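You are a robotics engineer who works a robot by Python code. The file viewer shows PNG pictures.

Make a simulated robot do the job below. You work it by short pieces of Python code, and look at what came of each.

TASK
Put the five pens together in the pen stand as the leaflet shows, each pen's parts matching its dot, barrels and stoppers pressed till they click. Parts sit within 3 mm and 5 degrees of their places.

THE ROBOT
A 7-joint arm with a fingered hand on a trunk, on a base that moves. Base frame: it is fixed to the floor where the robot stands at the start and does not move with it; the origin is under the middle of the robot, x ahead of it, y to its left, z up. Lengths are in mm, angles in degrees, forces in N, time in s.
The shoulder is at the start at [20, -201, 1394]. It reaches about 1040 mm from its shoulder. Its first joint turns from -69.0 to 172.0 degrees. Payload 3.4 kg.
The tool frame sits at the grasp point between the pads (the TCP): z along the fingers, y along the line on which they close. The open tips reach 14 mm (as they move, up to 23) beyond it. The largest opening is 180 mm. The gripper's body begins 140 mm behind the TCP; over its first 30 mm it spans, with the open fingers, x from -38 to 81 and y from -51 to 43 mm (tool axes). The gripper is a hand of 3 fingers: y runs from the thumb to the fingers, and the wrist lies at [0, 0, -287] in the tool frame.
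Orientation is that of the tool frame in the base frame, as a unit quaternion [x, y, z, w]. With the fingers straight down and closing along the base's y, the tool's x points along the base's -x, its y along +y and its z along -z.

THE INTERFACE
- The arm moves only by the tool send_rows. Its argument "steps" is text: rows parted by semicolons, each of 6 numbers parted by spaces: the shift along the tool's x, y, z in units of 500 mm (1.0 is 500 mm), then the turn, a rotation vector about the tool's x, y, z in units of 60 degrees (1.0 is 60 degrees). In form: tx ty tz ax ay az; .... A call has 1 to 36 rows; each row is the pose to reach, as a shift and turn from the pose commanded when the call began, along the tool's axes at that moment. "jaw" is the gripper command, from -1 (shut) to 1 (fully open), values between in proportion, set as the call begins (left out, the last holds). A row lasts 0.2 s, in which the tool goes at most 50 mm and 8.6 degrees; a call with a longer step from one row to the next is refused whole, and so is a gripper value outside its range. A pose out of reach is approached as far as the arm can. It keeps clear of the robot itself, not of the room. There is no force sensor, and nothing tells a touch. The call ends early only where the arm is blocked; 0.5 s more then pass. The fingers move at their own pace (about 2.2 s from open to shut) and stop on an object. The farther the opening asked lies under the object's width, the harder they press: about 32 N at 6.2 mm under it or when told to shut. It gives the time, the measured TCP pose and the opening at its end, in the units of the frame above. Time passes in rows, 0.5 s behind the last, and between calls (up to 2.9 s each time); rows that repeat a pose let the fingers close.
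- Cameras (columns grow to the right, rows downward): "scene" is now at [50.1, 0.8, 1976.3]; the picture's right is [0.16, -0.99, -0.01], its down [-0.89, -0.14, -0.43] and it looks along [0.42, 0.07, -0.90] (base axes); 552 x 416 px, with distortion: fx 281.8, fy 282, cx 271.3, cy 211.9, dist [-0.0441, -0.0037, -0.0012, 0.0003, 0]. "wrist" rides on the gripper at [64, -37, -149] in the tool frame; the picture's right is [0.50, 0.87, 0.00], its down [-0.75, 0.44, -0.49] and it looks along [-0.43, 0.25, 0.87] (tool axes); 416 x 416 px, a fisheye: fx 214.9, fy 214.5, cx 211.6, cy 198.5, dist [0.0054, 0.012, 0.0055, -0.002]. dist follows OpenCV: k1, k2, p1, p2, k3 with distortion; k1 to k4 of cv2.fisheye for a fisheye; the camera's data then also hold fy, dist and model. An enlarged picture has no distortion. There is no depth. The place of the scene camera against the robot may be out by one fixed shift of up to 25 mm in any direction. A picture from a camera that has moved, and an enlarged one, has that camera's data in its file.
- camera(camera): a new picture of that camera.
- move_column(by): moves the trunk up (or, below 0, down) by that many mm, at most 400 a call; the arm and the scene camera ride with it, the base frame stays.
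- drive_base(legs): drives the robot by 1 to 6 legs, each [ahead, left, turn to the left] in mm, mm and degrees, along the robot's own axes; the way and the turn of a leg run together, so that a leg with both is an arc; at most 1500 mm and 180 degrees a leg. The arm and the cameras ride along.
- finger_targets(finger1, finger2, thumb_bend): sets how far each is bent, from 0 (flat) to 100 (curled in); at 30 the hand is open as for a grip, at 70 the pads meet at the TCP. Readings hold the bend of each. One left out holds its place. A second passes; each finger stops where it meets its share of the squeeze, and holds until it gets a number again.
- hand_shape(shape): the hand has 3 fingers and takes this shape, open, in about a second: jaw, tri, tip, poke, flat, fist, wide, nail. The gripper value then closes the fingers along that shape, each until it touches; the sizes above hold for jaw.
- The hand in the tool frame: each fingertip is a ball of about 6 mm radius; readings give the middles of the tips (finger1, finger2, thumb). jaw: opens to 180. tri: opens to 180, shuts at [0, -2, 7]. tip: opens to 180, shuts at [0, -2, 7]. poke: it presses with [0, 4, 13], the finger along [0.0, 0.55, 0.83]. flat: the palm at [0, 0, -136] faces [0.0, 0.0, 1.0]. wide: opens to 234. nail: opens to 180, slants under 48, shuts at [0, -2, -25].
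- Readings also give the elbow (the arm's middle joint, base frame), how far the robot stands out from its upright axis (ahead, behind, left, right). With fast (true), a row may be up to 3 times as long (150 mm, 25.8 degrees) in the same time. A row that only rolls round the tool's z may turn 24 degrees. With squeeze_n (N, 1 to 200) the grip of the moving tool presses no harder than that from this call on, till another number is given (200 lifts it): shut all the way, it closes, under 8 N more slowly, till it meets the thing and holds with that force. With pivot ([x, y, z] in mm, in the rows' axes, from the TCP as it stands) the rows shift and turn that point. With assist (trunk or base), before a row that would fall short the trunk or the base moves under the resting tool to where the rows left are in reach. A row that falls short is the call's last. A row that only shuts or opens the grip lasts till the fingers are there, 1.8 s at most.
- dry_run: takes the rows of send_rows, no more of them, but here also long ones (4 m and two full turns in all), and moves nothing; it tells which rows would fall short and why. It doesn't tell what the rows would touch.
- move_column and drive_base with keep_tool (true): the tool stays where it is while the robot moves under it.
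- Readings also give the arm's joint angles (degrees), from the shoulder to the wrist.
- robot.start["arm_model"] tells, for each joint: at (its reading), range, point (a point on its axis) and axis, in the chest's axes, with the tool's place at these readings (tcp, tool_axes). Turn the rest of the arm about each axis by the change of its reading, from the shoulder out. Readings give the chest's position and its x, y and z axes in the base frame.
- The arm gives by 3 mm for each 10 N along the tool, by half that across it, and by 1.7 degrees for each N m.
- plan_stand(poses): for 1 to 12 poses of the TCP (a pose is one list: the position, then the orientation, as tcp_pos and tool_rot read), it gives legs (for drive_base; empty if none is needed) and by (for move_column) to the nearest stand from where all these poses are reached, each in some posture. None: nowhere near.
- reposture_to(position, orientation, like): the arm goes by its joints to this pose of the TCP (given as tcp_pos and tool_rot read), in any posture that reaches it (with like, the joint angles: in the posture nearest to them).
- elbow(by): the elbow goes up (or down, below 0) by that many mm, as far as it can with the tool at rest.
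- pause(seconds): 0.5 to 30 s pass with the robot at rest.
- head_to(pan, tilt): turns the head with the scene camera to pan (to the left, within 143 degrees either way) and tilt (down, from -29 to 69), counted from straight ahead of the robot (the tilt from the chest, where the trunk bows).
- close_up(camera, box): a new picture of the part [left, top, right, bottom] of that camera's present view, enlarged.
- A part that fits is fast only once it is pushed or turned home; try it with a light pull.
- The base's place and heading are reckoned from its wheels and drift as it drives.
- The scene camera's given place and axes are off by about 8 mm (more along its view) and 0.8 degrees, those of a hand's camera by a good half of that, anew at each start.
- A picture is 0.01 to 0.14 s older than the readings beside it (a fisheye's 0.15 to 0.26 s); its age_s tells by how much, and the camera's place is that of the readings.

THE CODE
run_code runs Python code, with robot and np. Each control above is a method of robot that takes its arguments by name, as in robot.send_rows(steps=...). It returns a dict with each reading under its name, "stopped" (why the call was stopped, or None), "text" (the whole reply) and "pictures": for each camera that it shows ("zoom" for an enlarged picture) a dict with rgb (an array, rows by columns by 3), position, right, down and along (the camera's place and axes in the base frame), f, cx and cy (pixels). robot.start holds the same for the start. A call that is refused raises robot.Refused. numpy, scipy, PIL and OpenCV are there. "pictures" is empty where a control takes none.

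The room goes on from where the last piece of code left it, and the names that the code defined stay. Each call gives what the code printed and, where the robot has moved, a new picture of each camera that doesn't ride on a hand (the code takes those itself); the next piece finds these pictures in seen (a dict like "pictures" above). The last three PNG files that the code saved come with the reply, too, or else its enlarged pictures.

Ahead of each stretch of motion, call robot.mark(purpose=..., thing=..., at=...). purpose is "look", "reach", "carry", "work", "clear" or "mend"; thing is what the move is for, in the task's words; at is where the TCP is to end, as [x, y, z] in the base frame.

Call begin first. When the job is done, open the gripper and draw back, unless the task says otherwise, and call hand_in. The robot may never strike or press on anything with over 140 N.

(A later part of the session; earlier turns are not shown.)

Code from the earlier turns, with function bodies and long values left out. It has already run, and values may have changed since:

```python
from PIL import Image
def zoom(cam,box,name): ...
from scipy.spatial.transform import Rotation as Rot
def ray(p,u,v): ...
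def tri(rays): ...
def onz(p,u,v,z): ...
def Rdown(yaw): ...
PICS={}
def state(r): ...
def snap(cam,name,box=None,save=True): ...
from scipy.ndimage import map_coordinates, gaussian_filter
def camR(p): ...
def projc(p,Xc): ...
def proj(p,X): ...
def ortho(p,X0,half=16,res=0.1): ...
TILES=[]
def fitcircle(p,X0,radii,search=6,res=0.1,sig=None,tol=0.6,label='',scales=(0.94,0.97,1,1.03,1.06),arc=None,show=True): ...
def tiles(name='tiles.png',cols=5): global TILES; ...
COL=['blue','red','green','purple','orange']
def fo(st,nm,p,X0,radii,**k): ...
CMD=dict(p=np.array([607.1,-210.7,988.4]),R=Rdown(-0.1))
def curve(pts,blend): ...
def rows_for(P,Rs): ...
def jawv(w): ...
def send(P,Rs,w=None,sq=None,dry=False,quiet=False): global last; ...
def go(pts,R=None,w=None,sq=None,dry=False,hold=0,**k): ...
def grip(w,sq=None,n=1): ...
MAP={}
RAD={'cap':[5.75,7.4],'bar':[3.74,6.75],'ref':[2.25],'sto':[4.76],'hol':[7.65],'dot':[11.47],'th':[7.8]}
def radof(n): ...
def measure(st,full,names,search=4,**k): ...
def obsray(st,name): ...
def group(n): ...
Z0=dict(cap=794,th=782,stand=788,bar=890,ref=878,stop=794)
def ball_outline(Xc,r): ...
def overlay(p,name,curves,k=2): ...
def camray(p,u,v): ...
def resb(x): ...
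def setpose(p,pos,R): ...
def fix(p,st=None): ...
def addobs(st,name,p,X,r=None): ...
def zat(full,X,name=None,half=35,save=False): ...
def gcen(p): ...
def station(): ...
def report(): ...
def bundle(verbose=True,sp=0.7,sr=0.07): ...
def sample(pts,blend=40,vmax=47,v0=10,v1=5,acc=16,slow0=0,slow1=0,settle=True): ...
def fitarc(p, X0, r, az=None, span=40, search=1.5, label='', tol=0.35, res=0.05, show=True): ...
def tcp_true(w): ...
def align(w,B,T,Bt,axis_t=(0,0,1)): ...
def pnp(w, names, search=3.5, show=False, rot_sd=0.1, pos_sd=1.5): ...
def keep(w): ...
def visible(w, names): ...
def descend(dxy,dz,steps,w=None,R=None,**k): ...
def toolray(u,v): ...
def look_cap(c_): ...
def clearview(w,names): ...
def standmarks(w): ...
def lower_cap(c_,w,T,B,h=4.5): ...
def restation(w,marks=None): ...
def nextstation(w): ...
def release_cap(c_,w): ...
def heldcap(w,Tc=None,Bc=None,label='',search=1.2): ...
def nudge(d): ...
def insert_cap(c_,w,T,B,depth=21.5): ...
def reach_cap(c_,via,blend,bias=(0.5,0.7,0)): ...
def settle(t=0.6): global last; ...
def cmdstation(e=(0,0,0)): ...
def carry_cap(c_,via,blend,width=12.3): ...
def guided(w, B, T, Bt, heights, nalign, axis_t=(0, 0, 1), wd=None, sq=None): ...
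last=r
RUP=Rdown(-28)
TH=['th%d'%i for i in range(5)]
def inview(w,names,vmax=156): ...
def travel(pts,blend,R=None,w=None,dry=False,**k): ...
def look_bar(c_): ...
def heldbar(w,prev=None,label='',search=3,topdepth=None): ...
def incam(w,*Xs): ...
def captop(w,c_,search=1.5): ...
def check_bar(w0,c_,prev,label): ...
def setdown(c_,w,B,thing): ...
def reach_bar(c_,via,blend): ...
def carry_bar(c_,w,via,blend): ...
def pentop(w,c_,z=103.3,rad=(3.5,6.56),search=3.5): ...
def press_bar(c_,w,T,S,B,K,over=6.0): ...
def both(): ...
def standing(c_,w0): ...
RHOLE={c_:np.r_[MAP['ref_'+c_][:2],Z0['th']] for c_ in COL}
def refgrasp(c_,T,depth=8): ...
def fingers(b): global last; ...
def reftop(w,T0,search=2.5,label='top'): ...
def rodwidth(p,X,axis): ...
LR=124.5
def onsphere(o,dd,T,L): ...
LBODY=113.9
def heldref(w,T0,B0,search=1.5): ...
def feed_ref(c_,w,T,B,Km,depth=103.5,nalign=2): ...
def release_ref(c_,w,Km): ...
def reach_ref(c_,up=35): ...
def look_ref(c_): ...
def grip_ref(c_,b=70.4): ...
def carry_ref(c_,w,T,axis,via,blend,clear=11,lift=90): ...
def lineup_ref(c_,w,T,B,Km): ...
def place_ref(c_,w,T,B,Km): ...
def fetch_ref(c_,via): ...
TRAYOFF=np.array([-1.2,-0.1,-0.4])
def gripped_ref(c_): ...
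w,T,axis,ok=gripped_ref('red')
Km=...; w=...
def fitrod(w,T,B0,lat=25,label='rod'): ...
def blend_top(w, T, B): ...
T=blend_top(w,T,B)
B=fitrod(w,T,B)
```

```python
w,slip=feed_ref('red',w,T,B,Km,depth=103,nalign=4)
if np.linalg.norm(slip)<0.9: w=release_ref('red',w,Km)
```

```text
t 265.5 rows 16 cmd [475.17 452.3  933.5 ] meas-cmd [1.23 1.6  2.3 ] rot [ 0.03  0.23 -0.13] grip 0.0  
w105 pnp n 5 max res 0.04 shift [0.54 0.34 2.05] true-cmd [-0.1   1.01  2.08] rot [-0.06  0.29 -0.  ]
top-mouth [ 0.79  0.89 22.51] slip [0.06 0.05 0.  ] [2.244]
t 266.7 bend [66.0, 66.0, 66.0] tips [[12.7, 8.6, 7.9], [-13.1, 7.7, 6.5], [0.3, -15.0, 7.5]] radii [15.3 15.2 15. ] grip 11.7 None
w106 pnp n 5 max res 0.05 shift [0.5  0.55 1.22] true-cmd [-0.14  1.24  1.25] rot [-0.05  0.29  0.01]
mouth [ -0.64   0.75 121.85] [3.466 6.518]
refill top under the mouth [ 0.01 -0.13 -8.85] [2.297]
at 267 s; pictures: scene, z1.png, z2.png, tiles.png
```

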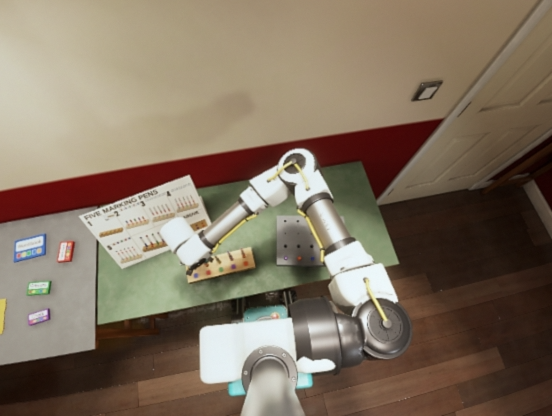

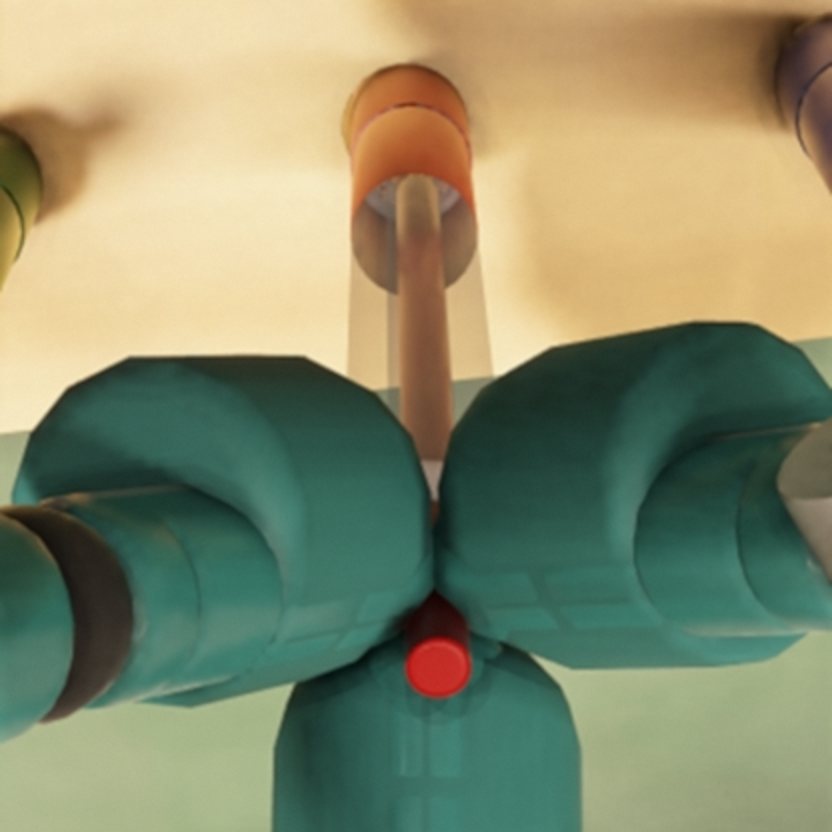

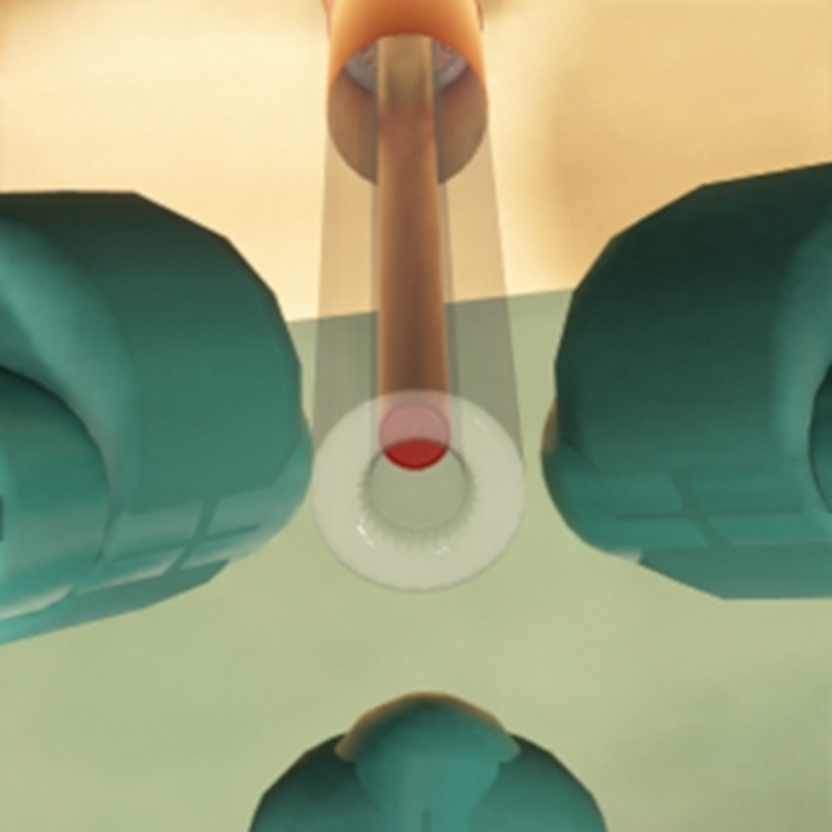

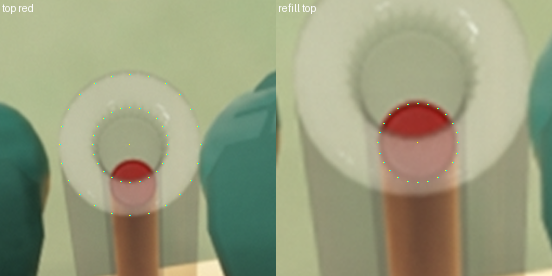

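```python
TRAYOFF=np.array([-1.2,-0.6,-0.6])
w,off,T=reach_ref('blue')
if np.linalg.norm(off[:2])>0.8: nudge([off[0],off[1],0])
robot.mark(purpose='reach',thing='blue refill',at=list(CMD['p']))
fingers(70.4); settle(0.5)
w,T,axis,ok=gripped_ref('blue')
if ok:
    w,T,B,Km=carry_ref('blue',w,T,axis,[(570,110,1064)],[35,80,20])
    T=blend_top(w,T,B); B=fitrod(w,T,B); print(B-Km); TILES.clear()
```

```text
t 271.3 rows 21 cmd [ 559.94 -106.8   889.25] meas-cmd [-0.84  0.6  -1.35] rot [ 0.19  0.31 -0.02] grip 11.7  
w107 pnp n 5 max res 0.09 shift [ 0.65 -0.26 -0.96] true-cmd [-0.48 -0.67 -1.53] rot [0.29 0.16 0.01]
grasp-g [-0.84 -0.19  0.93] top-map [-0.15 -0.25  0.  ] lean [-2.4  0.2 98.2] [2.162] 113 0.024768739645936223
t 272.2 rows 1 cmd [ 559.1  -106.99  889.25] meas-cmd [-0.4   1.09  0.55] rot [ 0.19  0.31 -0.02] grip 11.7  
t 273.0 bend [69.0, 69.0, 70.0] tips [[7.0, 3.7, 6.5], [-6.9, 3.6, 7.9], [0.2, -9.3, 7.9]] radii [7.9 7.8 9.3] grip 0.2 None
[7.3 7.4 7.3]
w108 pnp n 5 max res 0.04 shift [ 0.68 -0.06 -1.49] true-cmd [-0.44 -0.4  -2.05] rot [0.34 0.18 0.02]
top-g [ 0.28  0.61 10.47] [2.214]
t 279.1 rows 26 cmd [ 468.78  502.99 1048.62] meas-cmd [0.42 1.71 1.98] rot [ 0.19  0.31 -0.02] grip 0.1  
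[[7.3, 4.5, 8.4], [-7.5, 2.9, 8.6], [0.1, -5.9, 6.8]]
w109 pnp n 5 max res 0.1 shift [0.49 0.43 0.51] true-cmd [-0.45  0.95  0.84] rot [0.08 0.25 0.01]
top moved [0.86 1.18 0.  ] [2.171]
edge 1.0 tip-pred [ -4.78 -12.47   0.95] top-tip [  5.8  14.2 123.6]
mouth [ 0.35 -0.05 -0.  ] [3.48  6.514] 230 tip-mouth [ -4.73 -12.62  12.48]
top raised 0.71
edge 1.0 tip-pred [-0.11  0.08  0.69] top-tip [  5.6  14.1 123.6]
[ -4.841 -12.542  13.171]
at 280 s; pictures: scene, z3.png, tiles.png, z1.png
```

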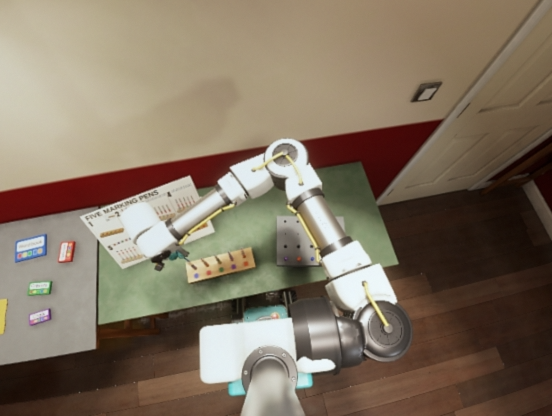

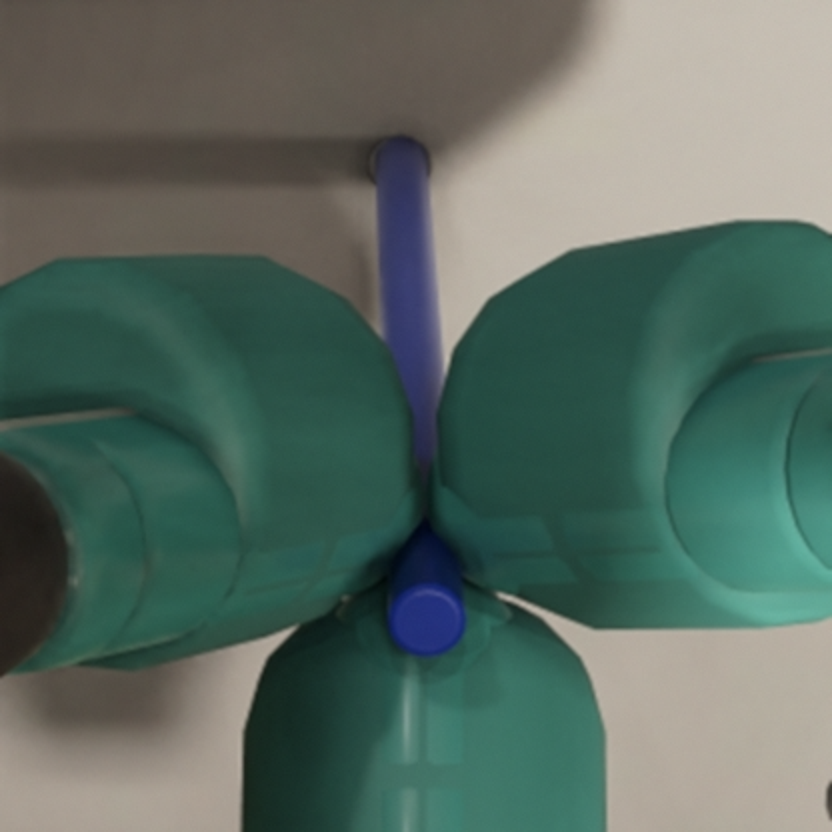

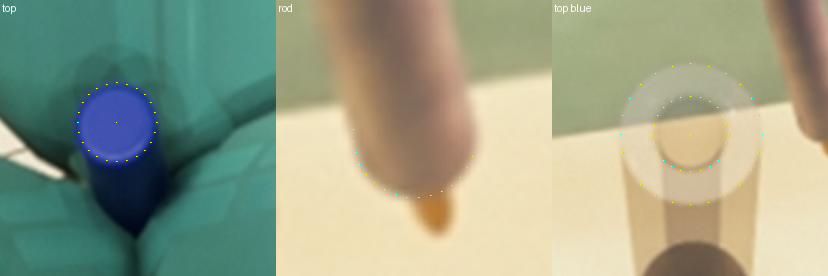

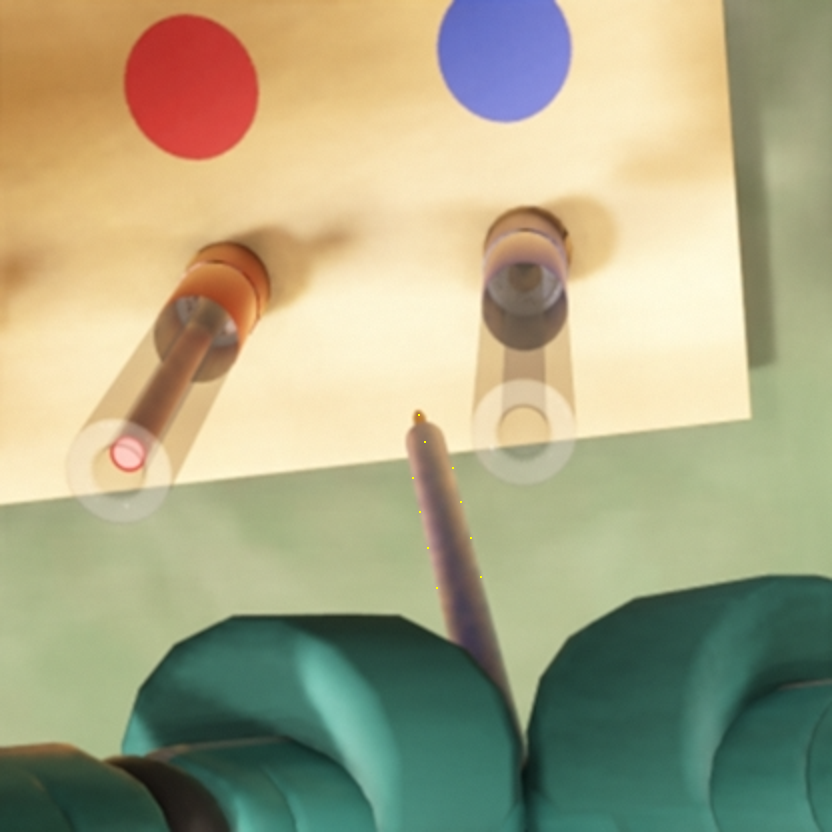

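```python
w,T,B,dev=lineup_ref('blue',w,T,B,Km)
if dev<1.2 and np.linalg.norm((B-Km)[:2])<2.5:
    w,slip=feed_ref('blue',w,T,B,Km,depth=101.5)
    if np.linalg.norm(slip)<0.9: w=release_ref('blue',w,Km)
```

```text
t 281.1 rows 6 cmd [ 468.24  501.88 1042.56] meas-cmd [0.06 1.92 1.84] rot [-0.08  0.38 -0.16] grip 0.1  
w110 pnp n 5 max res 0.09 shift [0.7  0.61 0.69] true-cmd [-0.19  1.13  1.04] rot [-0.17  0.5   0.02]
edge 1.0 tip-pred [-4.6  -1.94  0.13] top-tip [  5.2   2.5 124.4]
tip-mouth [-4.87 -2.27  6.72]
at 282 s; pictures: scene, z1.png, z3.png, t3.png
```

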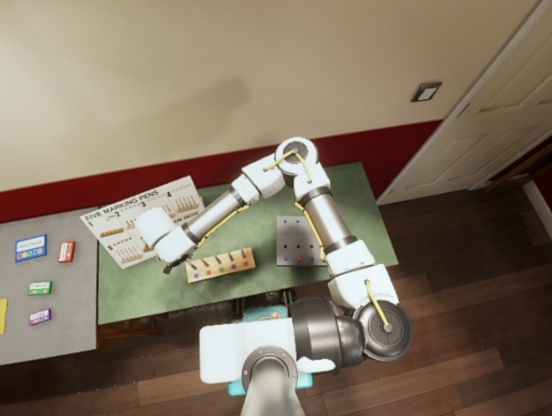

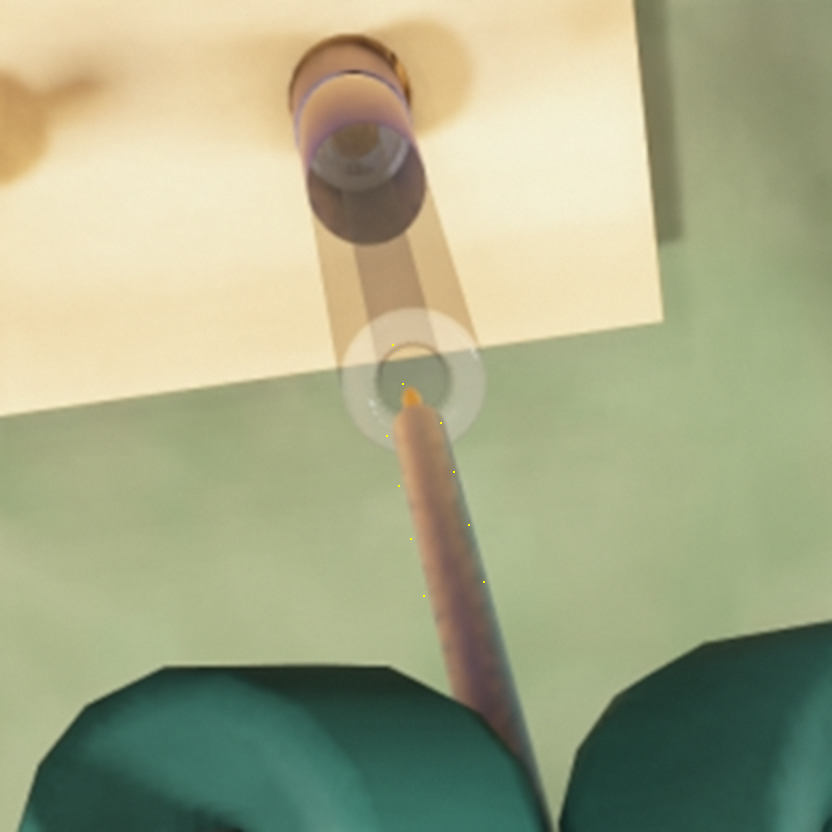

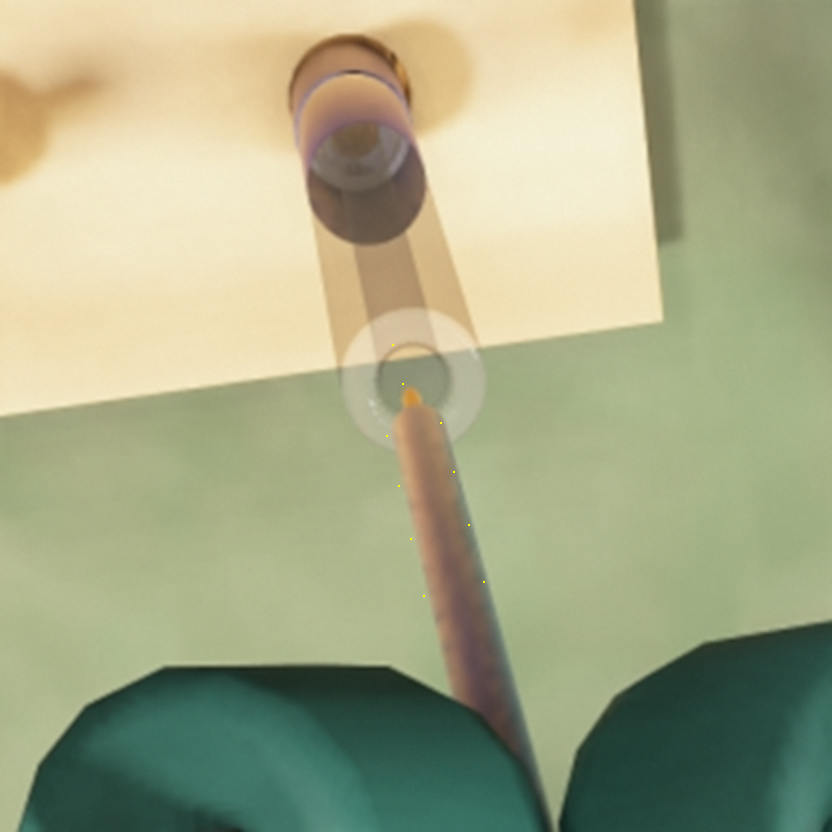

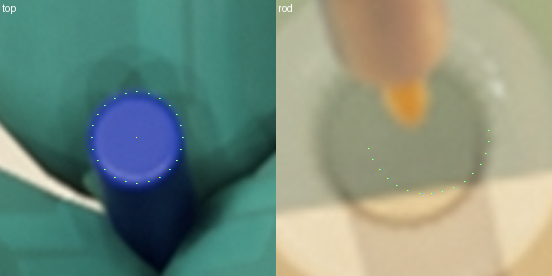

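```python
pz=PICS['_tmp']; B=onsphere(*ray(pz,410.5/2-.25,392/2-.25),T,LR); print((B-Km).round(2),(T-B).round(1))
if np.linalg.norm((B-Km)[:2])<1.5:
    w,slip=feed_ref('blue',w,T,B,Km,depth=101.5)
    if np.linalg.norm(slip)<0.9: w=release_ref('blue',w,Km)
```

```text
[-0.69 -0.61  6.6 ] [  1.    0.9 124.5]
t 285.0 rows 14 cmd [467.97 501.65 934.46] meas-cmd [0.33 1.75 1.64] rot [-0.09  0.49  0.05] grip 0.1  
w111 pnp n 5 max res 0.04 shift [0.09 0.05 1.32] true-cmd [-0.57  0.48  1.33] rot [-0.08  0.39  0.08]
top-mouth [-0.37 -0.58 23.29] slip [0.02 0.07 0.  ] [2.188]
t 286.0 bend [66.0, 66.0, 66.0] tips [[12.7, 7.8, 7.7], [-12.6, 7.7, 7.0], [0.0, -13.9, 7.1]] radii [14.9 14.8 13.9] grip 11.2 None
w112 pnp n 5 max res 0.05 shift [-0.02  0.59  0.87] true-cmd [-0.67  0.97  0.87] rot [-0.08  0.38  0.05]
mouth [  0.28   0.06 121.85] [3.469 6.523]
refill top under the mouth [ 0.05 -0.18 -8.85] [2.318]
at 286 s; pictures: scene, z1.png, z2.png, tiles.png
```

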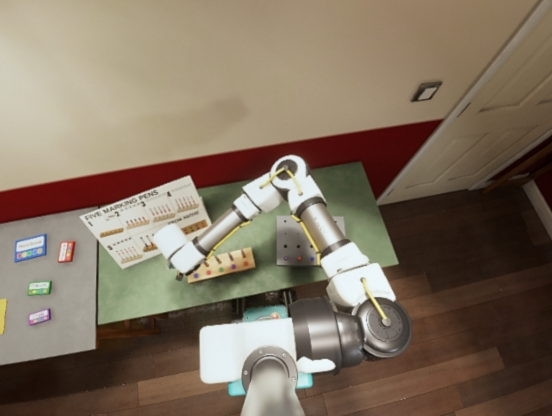

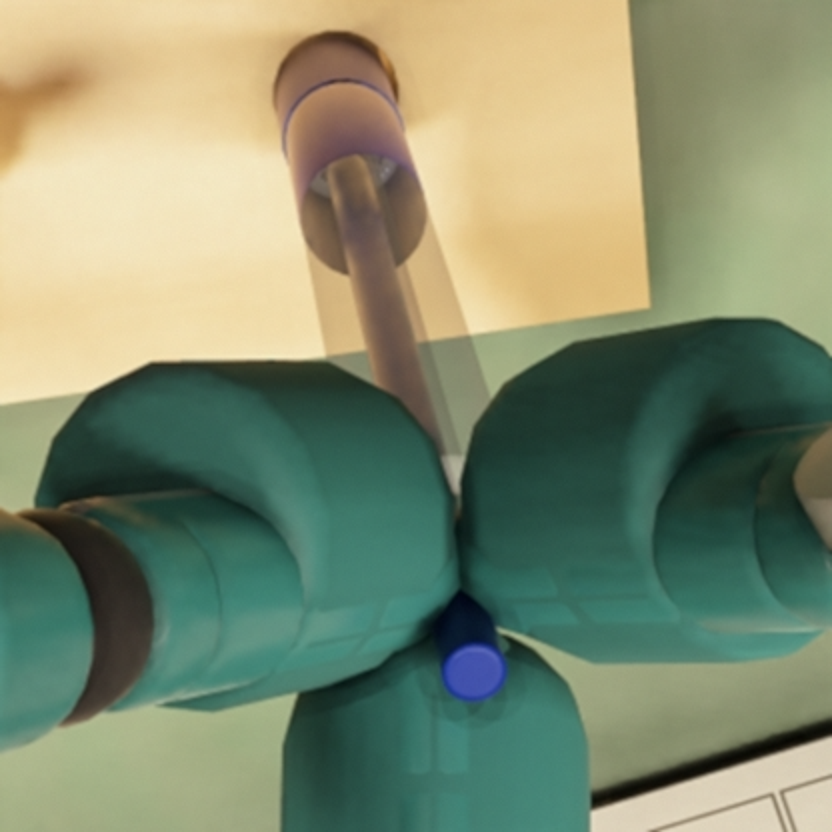

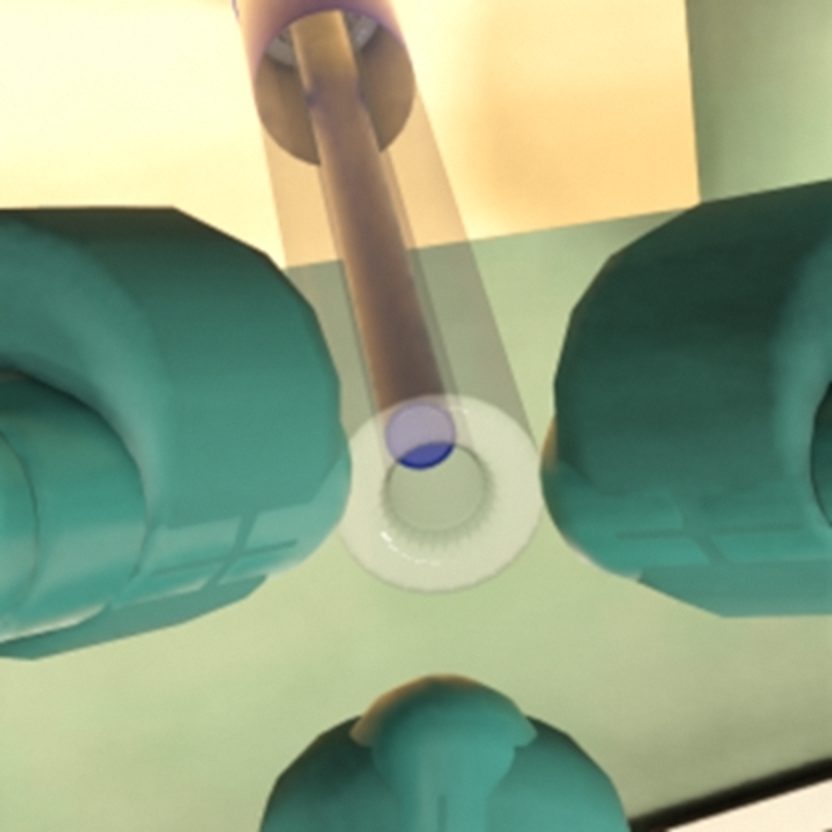

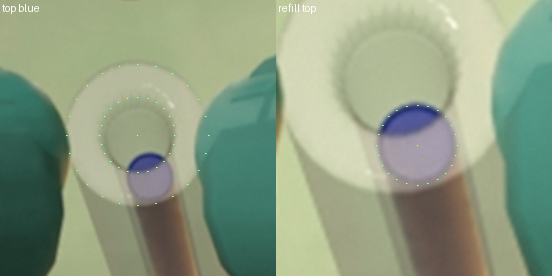

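```python
for c_ in COL: print(c_,MAP['stop_'+c_])
def stop_path(c_):
    S_=MAP['stop_'+c_]; tgt=np.r_[S_[:2],Z0['th']+7.2+7.3]-TRAYOFF
    return tgt
TRAYOFF=np.array([-0.8,-0.3,-0.3])
p0=CMD['p']; tgt=stop_path('purple')
travel([p0+[0,0,32],(505,240,965),tgt+[4,0,62],tgt],[20,70,36],R=RUP,dry=True)
save=dict(CMD)
for c_ in ['orange','blue','green','red']:
    tgt=stop_path(c_); print(c_)
    P,u=sample([CMD['p'],(510,230,960),(505,130,880),tgt+[5,0,42],tgt],blend=[60,60,25],vmax=48)
    print(robot.dry_run(steps=rows_for(P,[RUP]*len(P)))['text'].split('\n')[0])
```

```text
blue [461.924  13.827 803.739]
red [450.487 -97.786 803.739]
green [456.302 -41.782 803.739]
purple [473.467 125.612 803.739]
orange [467.756  69.928 803.739]
every row is in reach
fingertips at the last pose, as now bent (base frame): [[466.0, 141.0, 801.0], [489.0, 128.0, 801.0], [467.0, 114.0, 801.0]]
orange
every row is in reach
blue
every row is in reach
green
every row is in reach
red
every row is in reach
at 286 s; pictures: scene
```

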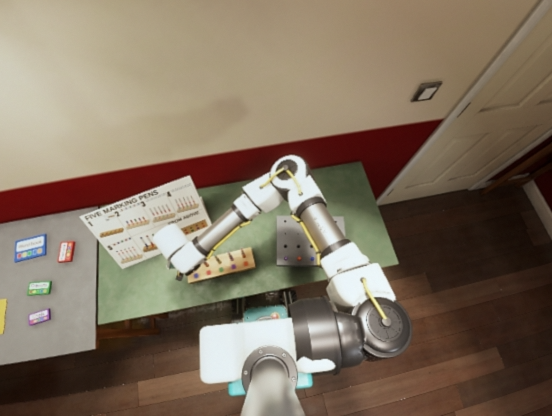

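```python
def zones(w,names):
    out=[]
    for n in names:
        u,v=proj(w,MAP[n])[0]
        if np.hypot(u-211,v-198)>198 or v<12: continue
        if v<146 or (131<u<186 and 198<v<325) or (230<u<283 and 198<v<325) or (u<60 and v<300) or (u>347 and v<300): out.append(n)
    return out
for c_ in COL:
    MAP['rh_'+c_]=RHOLE[c_].copy(); MAP['bh_'+c_]=np.r_[MAP['bar_'+c_][:2],Z0['th']]
RAD['rh_']=[2.85]; RAD['bh_']=[5.6]
STOPH=Z0['stop']
def look_stop(c_):
    w=cmdstation(TRAYOFF); names=zones(w,TH+['dot_orange','dot_purple'][:0]); print(names)
    pnp(w,names,rot_sd=0.12,pos_sd=1.5,search=4)
    C=MAP['stop_'+c_]; p=zat(w,C-[0,0,3],'z1',half=24,save=True)
    f=fitcircle(p,C,[4.5],search=2.5,tol=0.3,res=0.05,scales=(.97,1,1.03),label=c_)
    E=fitarc(p,np.r_[f['X'][:2],Z0['th']+1],6.3,span=70,search=1.5,label='low')
    print('top-g',(f['X']-gcen(w)).round(2),'top-map',(f['X']-C).round(2),f['r'],f['n'],round(float(f['rms']),3),'low-top',(E-f['X']).round(2),'balls over tray',round(gcen(w)[2]-Z0['th'],2)); tiles()
    return w,f['X']
tgt=stop_path('purple')+[0,0,2]; p0=CMD['p']
robot.mark(purpose='reach',thing='purple stopper',at=list(tgt-[0,0,2]))
P,u=sample([p0,p0+[0,0,32],(505,240,965),tgt+[4,0,62],tgt],blend=[20,70,36],v0=8,v1=3,slow0=4,slow1=8,acc=13)
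dv=(RUP*CMD['R'].inv()).as_rotvec(); sm=lambda x:x*x*(3-2*x)
send(P,[Rot.from_rotvec(dv*sm(np.clip((x-0.06)/0.72,0,1)))*CMD['R'] for x in u],w=25,sq=200); settle(0.5); print(last['fingertips'])
w,T=look_stop('purple')
Image.fromarray(w['rgb']).resize((832,832),Image.BICUBIC).save('w.png')
```

```text
t 289.7 rows 18 cmd [474.27 125.91 808.94] meas-cmd [-1.07  1.89  1.66] rot [ 0.25  0.06 -0.02] grip 26.1  
[[15.2, 8.9, 7.3], [-16.4, 9.6, 6.7], [0.1, -18.6, 7.0]]
['th0', 'th1', 'th3']
w113 pnp n 3 max res 0.05 shift [-0.13  0.92  0.65] true-cmd [-0.9   0.71  0.36] rot [0.11 0.12 0.06]
top-g [ 0.34 -1.78  1.73] top-map [ 0.23 -0.76  0.  ] [4.611] 98 0.063 low-top [ -0.8    0.52 -10.6 ] balls over tray 9.86
at 290 s; pictures: scene, z1.png, tiles.png, w.png
```

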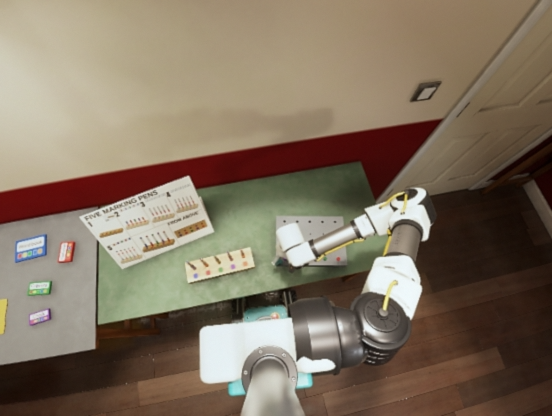

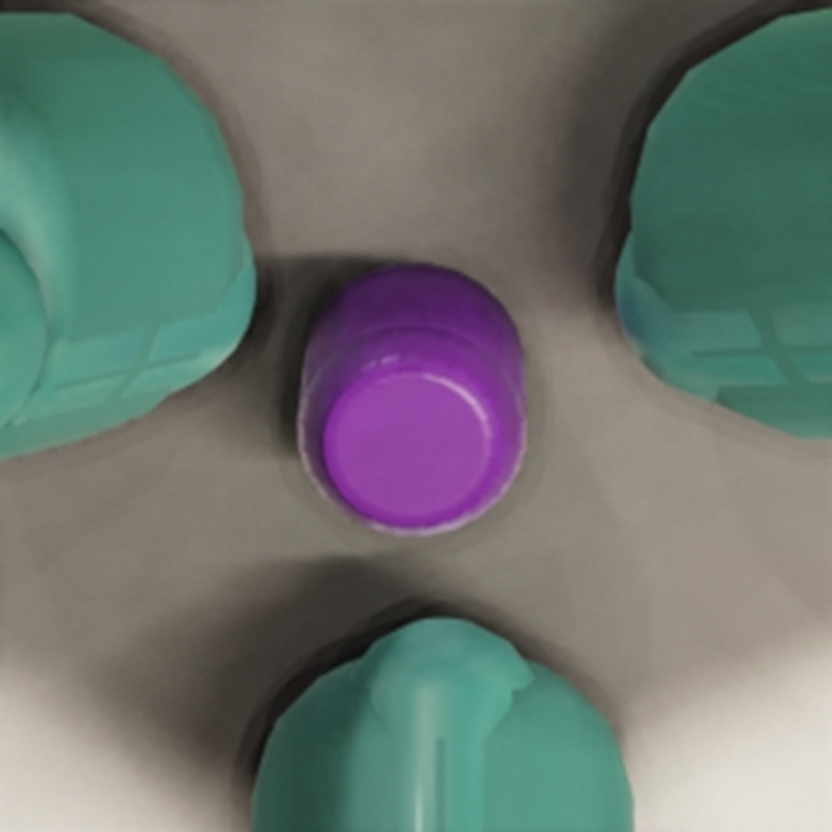

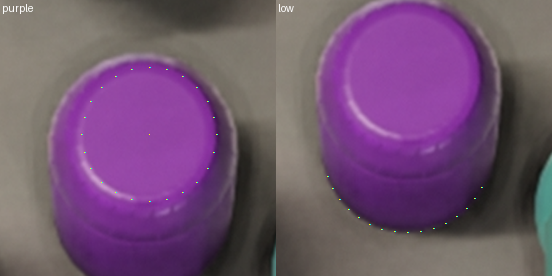

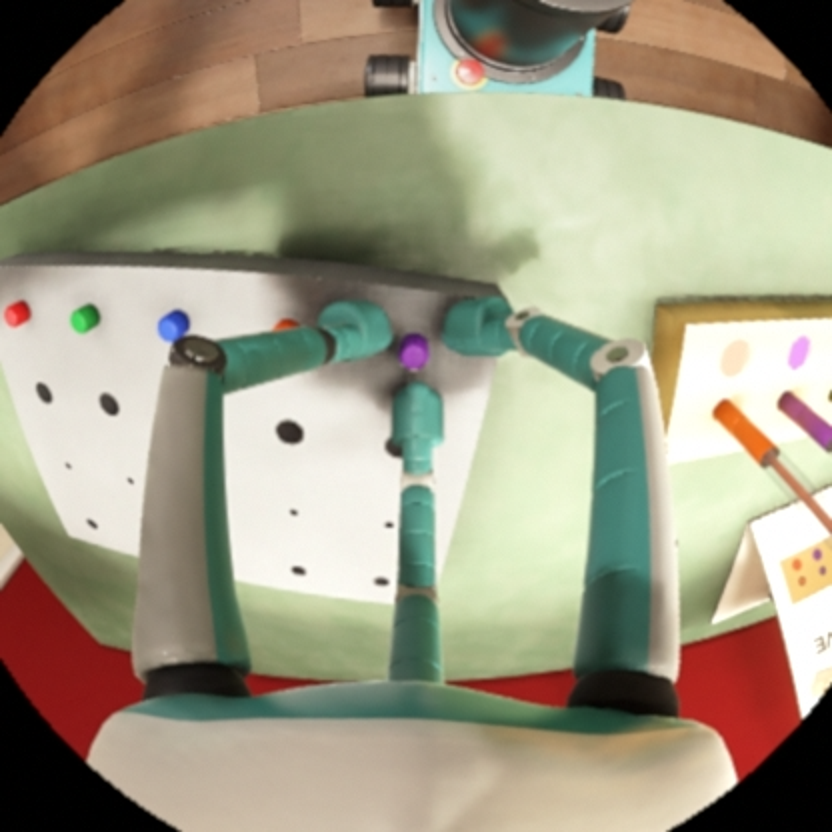

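```python
p=PICS['z1']
f=fitcircle(p,T-[0,0,3],[6.25],search=1.0,tol=0.3,res=0.05,scales=(1,),arc=(-100,100),label='outer'); print(f['X']-T,f['r'])
f2=fitcircle(p,T-[0,0,11.3],[6.25],search=1.5,tol=0.3,res=0.05,scales=(1,),arc=(110,250),label='low'); print(f2['X']-T,f2['r'])
f3=fitcircle(p,T-[0,0,3],[6.25],search=1.0,tol=0.2,res=0.05,scales=(1,),arc=(120,240),label='crease'); print(f3['X']-T,f3['r'])
tiles('t2.png')
C=(f['X']+f2['X'])/2; d_=np.r_[(C-gcen(w))[:2],Z0['th']+7.0-gcen(w)[2]]; print(d_)
robot.mark(purpose='reach',thing='purple stopper',at=list(CMD['p']+d_))
p0=CMD['p'].copy(); send([p0+d_*0.7,p0+d_],[CMD['R']]*2)
fingers(69.3); settle(0.5); print(last['fingertips'])
w=cmdstation(TRAYOFF); pnp(w,zones(w,TH),rot_sd=0.12,pos_sd=1.5,search=4); print('balls over tray',gcen(w)[2]-Z0['th'],(gcen(w)-C).round(2))
p=zat(w,gcen(w),'z1',half=24,save=True)
```

```text
[-0.06   0.358 -3.   ] [6.55]
[ -0.36   0.46 -11.3 ] [6.465]
[ 0.554  0.326 -3.   ] [6.3]
[ 0.135 -1.372 -2.864]
t 290.9 rows 2 cmd [474.4  124.54 806.08] meas-cmd [-0.2   2.46  1.32] rot [ 0.25  0.06 -0.02] grip 26.6  
t 291.9 bend [68.0, 68.0, 69.0] tips [[9.5, 5.7, 9.3], [-9.1, 4.7, 9.8], [-0.1, -13.3, 8.5]] radii [11.1 10.2 13.3] grip 5.1 None
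[[9.5, 5.7, 9.3], [-9.1, 4.7, 9.8], [-0.1, -13.3, 8.5]]
w114 pnp n 3 max res 0.02 shift [-0.24  0.52  3.24] true-cmd [-0.97  0.17  2.97] rot [0.03 0.1  0.05]
balls over tray 9.602189333976412 [-0.06 -0.55  5.16]
at 292 s; pictures: scene, t2.png, z1.png
```

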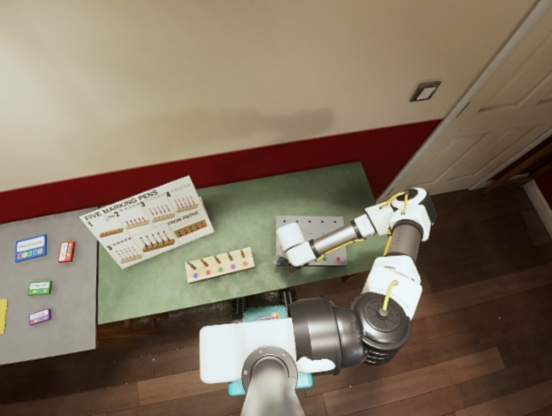

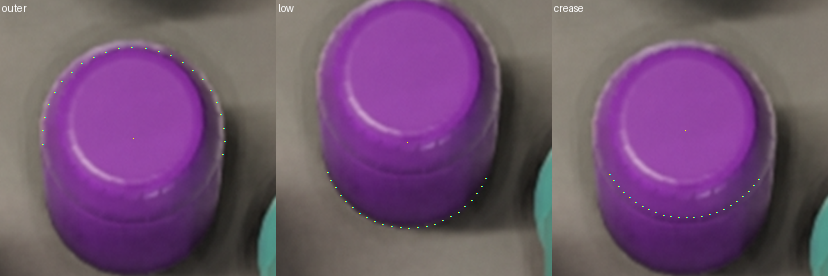

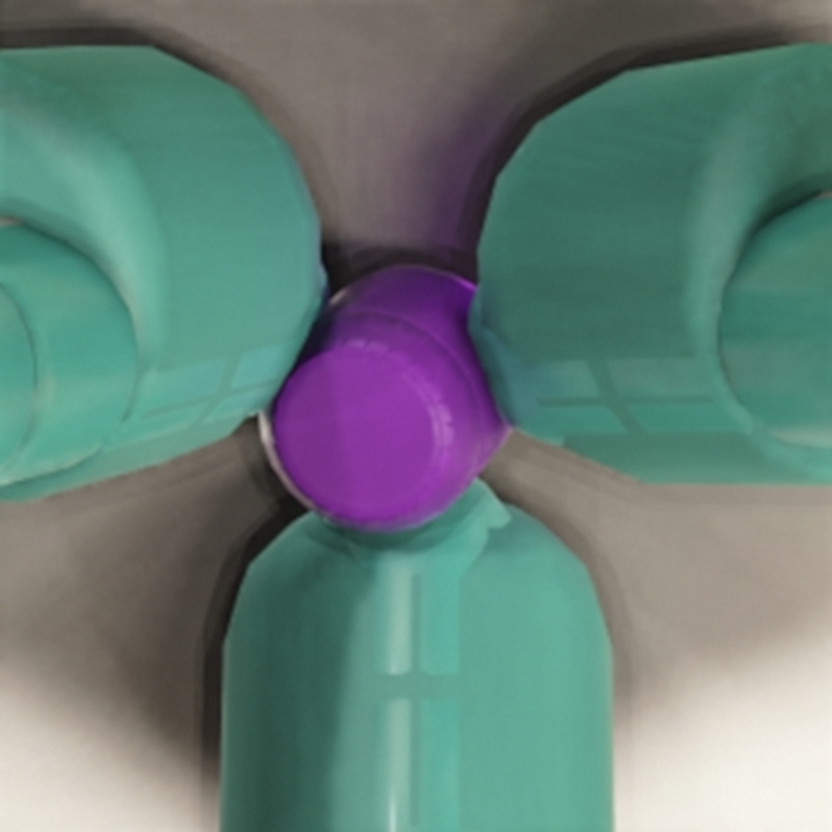

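```python
robot.mark(purpose='mend',thing='purple stopper',at=list(CMD['p']+[0,0,1.2]))
r=send([CMD['p']+[0,0,1.2]]*3,[CMD['R']]*3,w=24); settle(0.5); print(last['fingertips'])
w,T=look_stop('purple')
```

```text
t 293.6 rows 3 cmd [474.4  124.54 807.28] meas-cmd [-0.1   1.66  1.52] rot [ 0.17  0.19 -0.02] grip 33.3  
[[6.7, 4.9, 3.4], [-5.5, 6.2, 2.8], [0.1, -10.9, 3.6]]
['th0', 'th1', 'th3']
w115 pnp n 3 max res 0.06 shift [ 0.1   0.2  -0.39] true-cmd [-0.71 -0.04 -0.69] rot [0.12 0.22 0.05]
top-g [-2.04 -1.19  4.45] top-map [-1.84 -2.29  0.  ] [4.348] 91 0.1 low-top [  1.4   -0.72 -10.6 ] balls over tray 7.14
at 294 s; pictures: scene, z1.png, tiles.png
```

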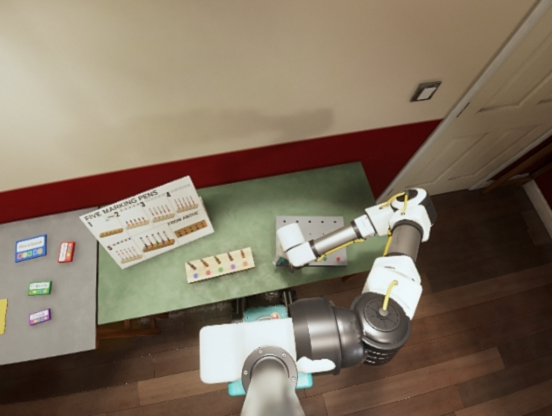

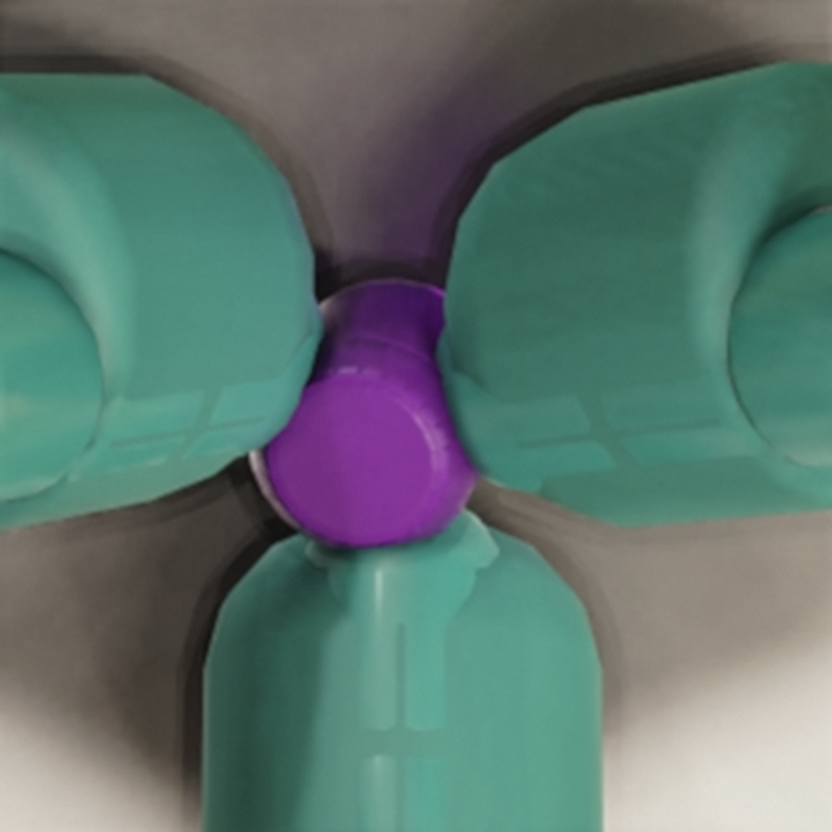

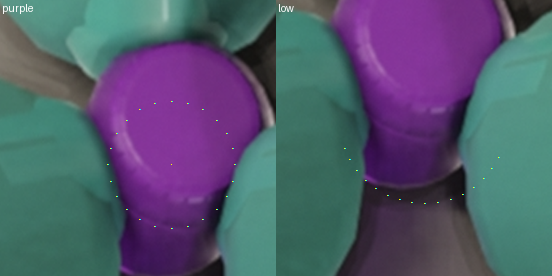

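```python
fingers(63.5); settle(0.5); print(last['fingertips'])
w,T=look_stop('purple')
```

```text
t 295.5 bend [63.0, 63.0, 63.0] tips [[20.2, 11.6, 7.1], [-19.1, 10.8, 7.1], [-0.4, -22.3, 6.7]] radii [23.3 21.9 22.3] grip 23.6 None
[[20.2, 11.6, 7.1], [-19.1, 10.8, 7.1], [-0.4, -22.3, 6.7]]
['th0', 'th1', 'th3']
w116 pnp n 3 max res 0.04 shift [0.51 0.52 0.58] true-cmd [-0.23  0.38  0.31] rot [0.15 0.1  0.07]
top-g [0.42 0.9  3.45] top-map [1.11 0.23 0.  ] [4.778] 103 0.11 low-top [ -1.18   0.24 -10.6 ] balls over tray 8.14
at 296 s; pictures: scene, z1.png, tiles.png
```

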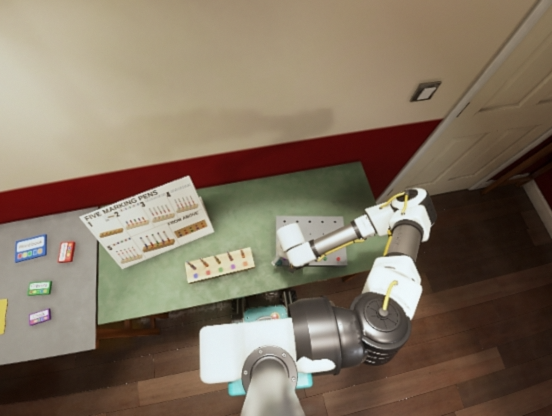

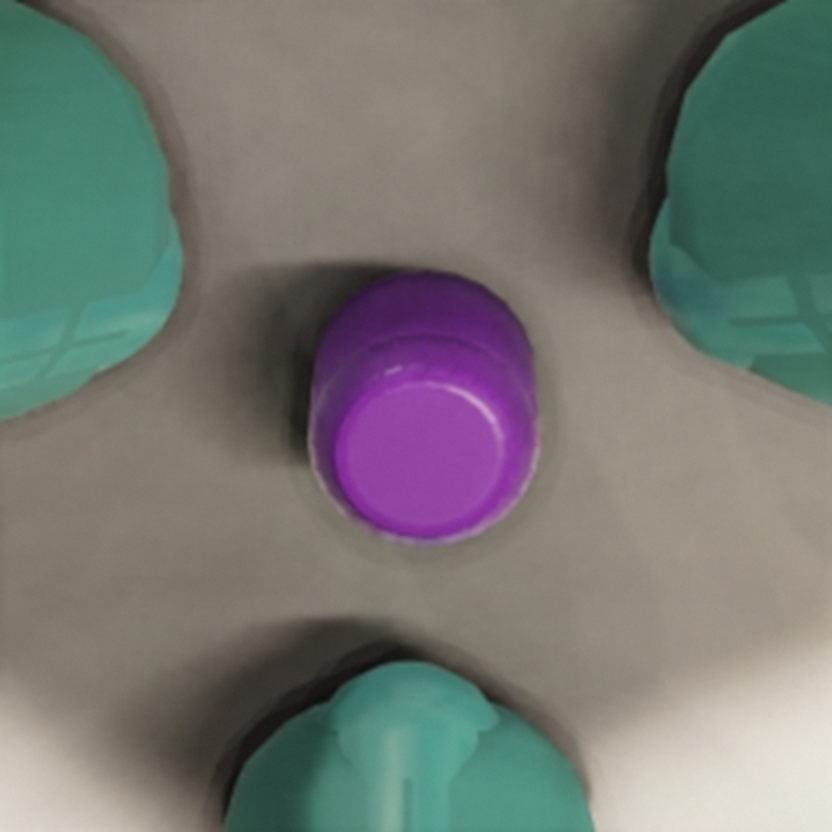

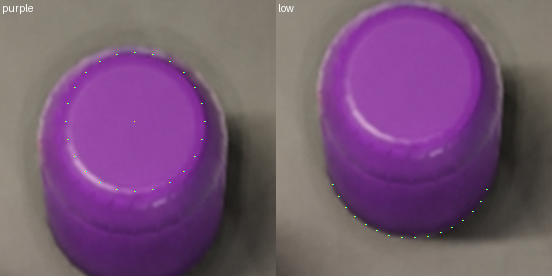

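```python
def stopcentre(p,T0,label=''):
    f=fitcircle(p,np.r_[T0[:2],STOPH-3],[6.45],search=2.5,tol=0.3,res=0.05,scales=(1,),arc=(-110,110),label='outer')
    E=fitarc(p,np.r_[f['X'][:2],Z0['th']+0.3],6.4,span=70,search=1.0,label='low')
    print('outer',f['r'],'low-outer',(E-f['X']).round(2)); return (f['X']+E)/2
C=stopcentre(PICS['z1'],MAP['stop_purple']); d_=np.r_[(C-gcen(w))[:2],Z0['th']+8.4-gcen(w)[2]]; print(d_); tiles('t2.png')
robot.mark(purpose='mend',thing='purple stopper',at=list(CMD['p']+d_))
send([CMD['p']+d_],[CMD['R']],sq=5)
fingers(68.6); settle(0.6); print(last['fingertips'])
w=cmdstation(TRAYOFF); pnp(w,zones(w,TH),rot_sd=0.12,pos_sd=1.5,search=4); print('balls over tray',gcen(w)[2]-Z0['th'],(gcen(w)-C).round(2))
p=zat(w,gcen(w),'z1',half=24,save=True)
```

```text
outer [6.569] low-outer [-0.36  0.16 -8.3 ]
[-0.198  1.064  0.259]
t 297.0 rows 1 cmd [474.2  125.6  807.54] meas-cmd [1.6  1.8  1.06] rot [ 0.25  0.06 -0.02] grip 23.1  
t 298.3 bend [65.0, 64.0, 68.0] tips [[14.6, 9.3, 7.9], [-17.0, 10.1, 8.4], [-0.5, -12.1, 7.5]] radii [17.3 19.8 12.1] grip 10.9 None
[[14.6, 9.3, 7.9], [-17.0, 10.1, 8.4], [-0.5, -12.1, 7.5]]
w117 pnp n 3 max res 0.03 shift [-0.51  0.89  1.45] true-cmd [-1.26  0.71  1.17] rot [0.34 0.1  0.19]
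balls over tray 9.264205578439487 [-1.03  0.35  4.82]
at 299 s; pictures: scene, t2.png, z1.png
```

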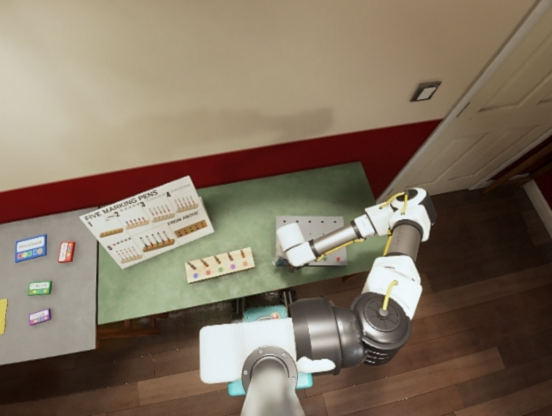

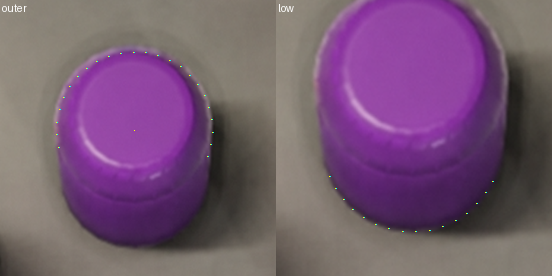

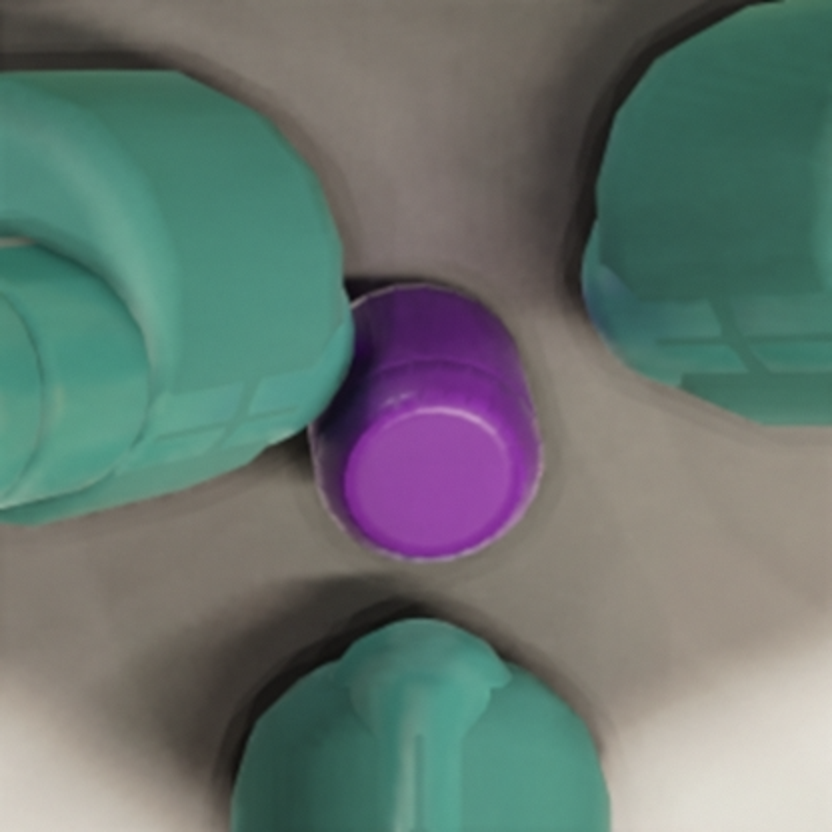

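```python
w=snap('wrist','w0')
w=cmdstation(TRAYOFF)
p=zat(w,MAP['stop_purple']-[0,0,3],'z1',half=35,save=True)
s=snap('scene','s0')
print(list(PICS.keys()))
import os
print([f for f in os.listdir('.') if f.endswith('png')])
```

```text
['w1', 's1a', 's1b', 'w1a', 'w1b', 'w1c', 's1c', 's1d', 'w1d', 'w1e', 'w1f', 's1e', 'w2', '_tmp', 'w2a', '_t', 'w3', 'z1', 'w4', 'w5', 'w6', 'w7', 'w8', 'w9', 'w10', 'w11', 'sf', 'w12', 'w13', 'w14', 'w15', 'w16', 'w17', 'z2', 'w18', 'w19', 'w20', 'w21', 'w22', 'w23', 'w24', 'w25', 'w26', 'w27', 'w28', 'w29', 'w30', 'w31', 'w32', 'w33', 'w34', 'w35', 'w36', 'a1', 'a2', 'w37', 'w38', 'w39', 'w40', 'w41', 'w42', 'w43', 'w44', 'w45', 'w46', 'w47', 'w48', 'w49', 'w50', 'w51', 'w52', 'w53', 'w54', 'w55', 'w56', 'w57', 'w58', 'w59', 'w60', 'w61', 'w62', 'w63', 'w64', 'w65', 'w66', 'w67', 'w68', 'w69', 'w70', 'w71', 'w72', 'w73', 'w74', 'w75', 'w76', 'a3', 'w77', 'w78', 'w79', 'w80', 'w81', 'w82', 'w83', 'w84', 'w85', 'w86', 'w87', 'w88', 'w89', 'w90', 'w91', 'w92', 'w93', 'w94', 'w95', 'w96', 'w97', 'w98', 'w99', 'w100', 'w101', 'w102', 'w103', 'z3', 'w104', 'w105', 'w106', 'w107', 'w108', 'w109', 'w110', 'w111', 'w112', 'w113', 'w114', 'w115', 'w116', 'w117', 'w0', 'w118', 's0']
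['l1.png', 'w1b.png', 'a1.png', 's0.png', 'w2.png', 'tray.png', 'stand.png', 'a3.png', 'a2.png', 'leaf.png', 'l2.png', 's1e.png', 'l3.png', 'w1e.png', 'w1d.png', 'w2a.png', 'w.png', 't3.png', 'z3.png', 'z1.png', 'o1.png', 'tiles.png', 'w1a.png', 't2.png', 'w1c.png', 's1c.png', 'w0.png', 's1d.png', 's1b.png', 'o2.png', 'z2.png', 'w1f.png', 'w1.png', 's1a.png']
at 299 s; pictures: w0.png, z1.png, s0.png
```

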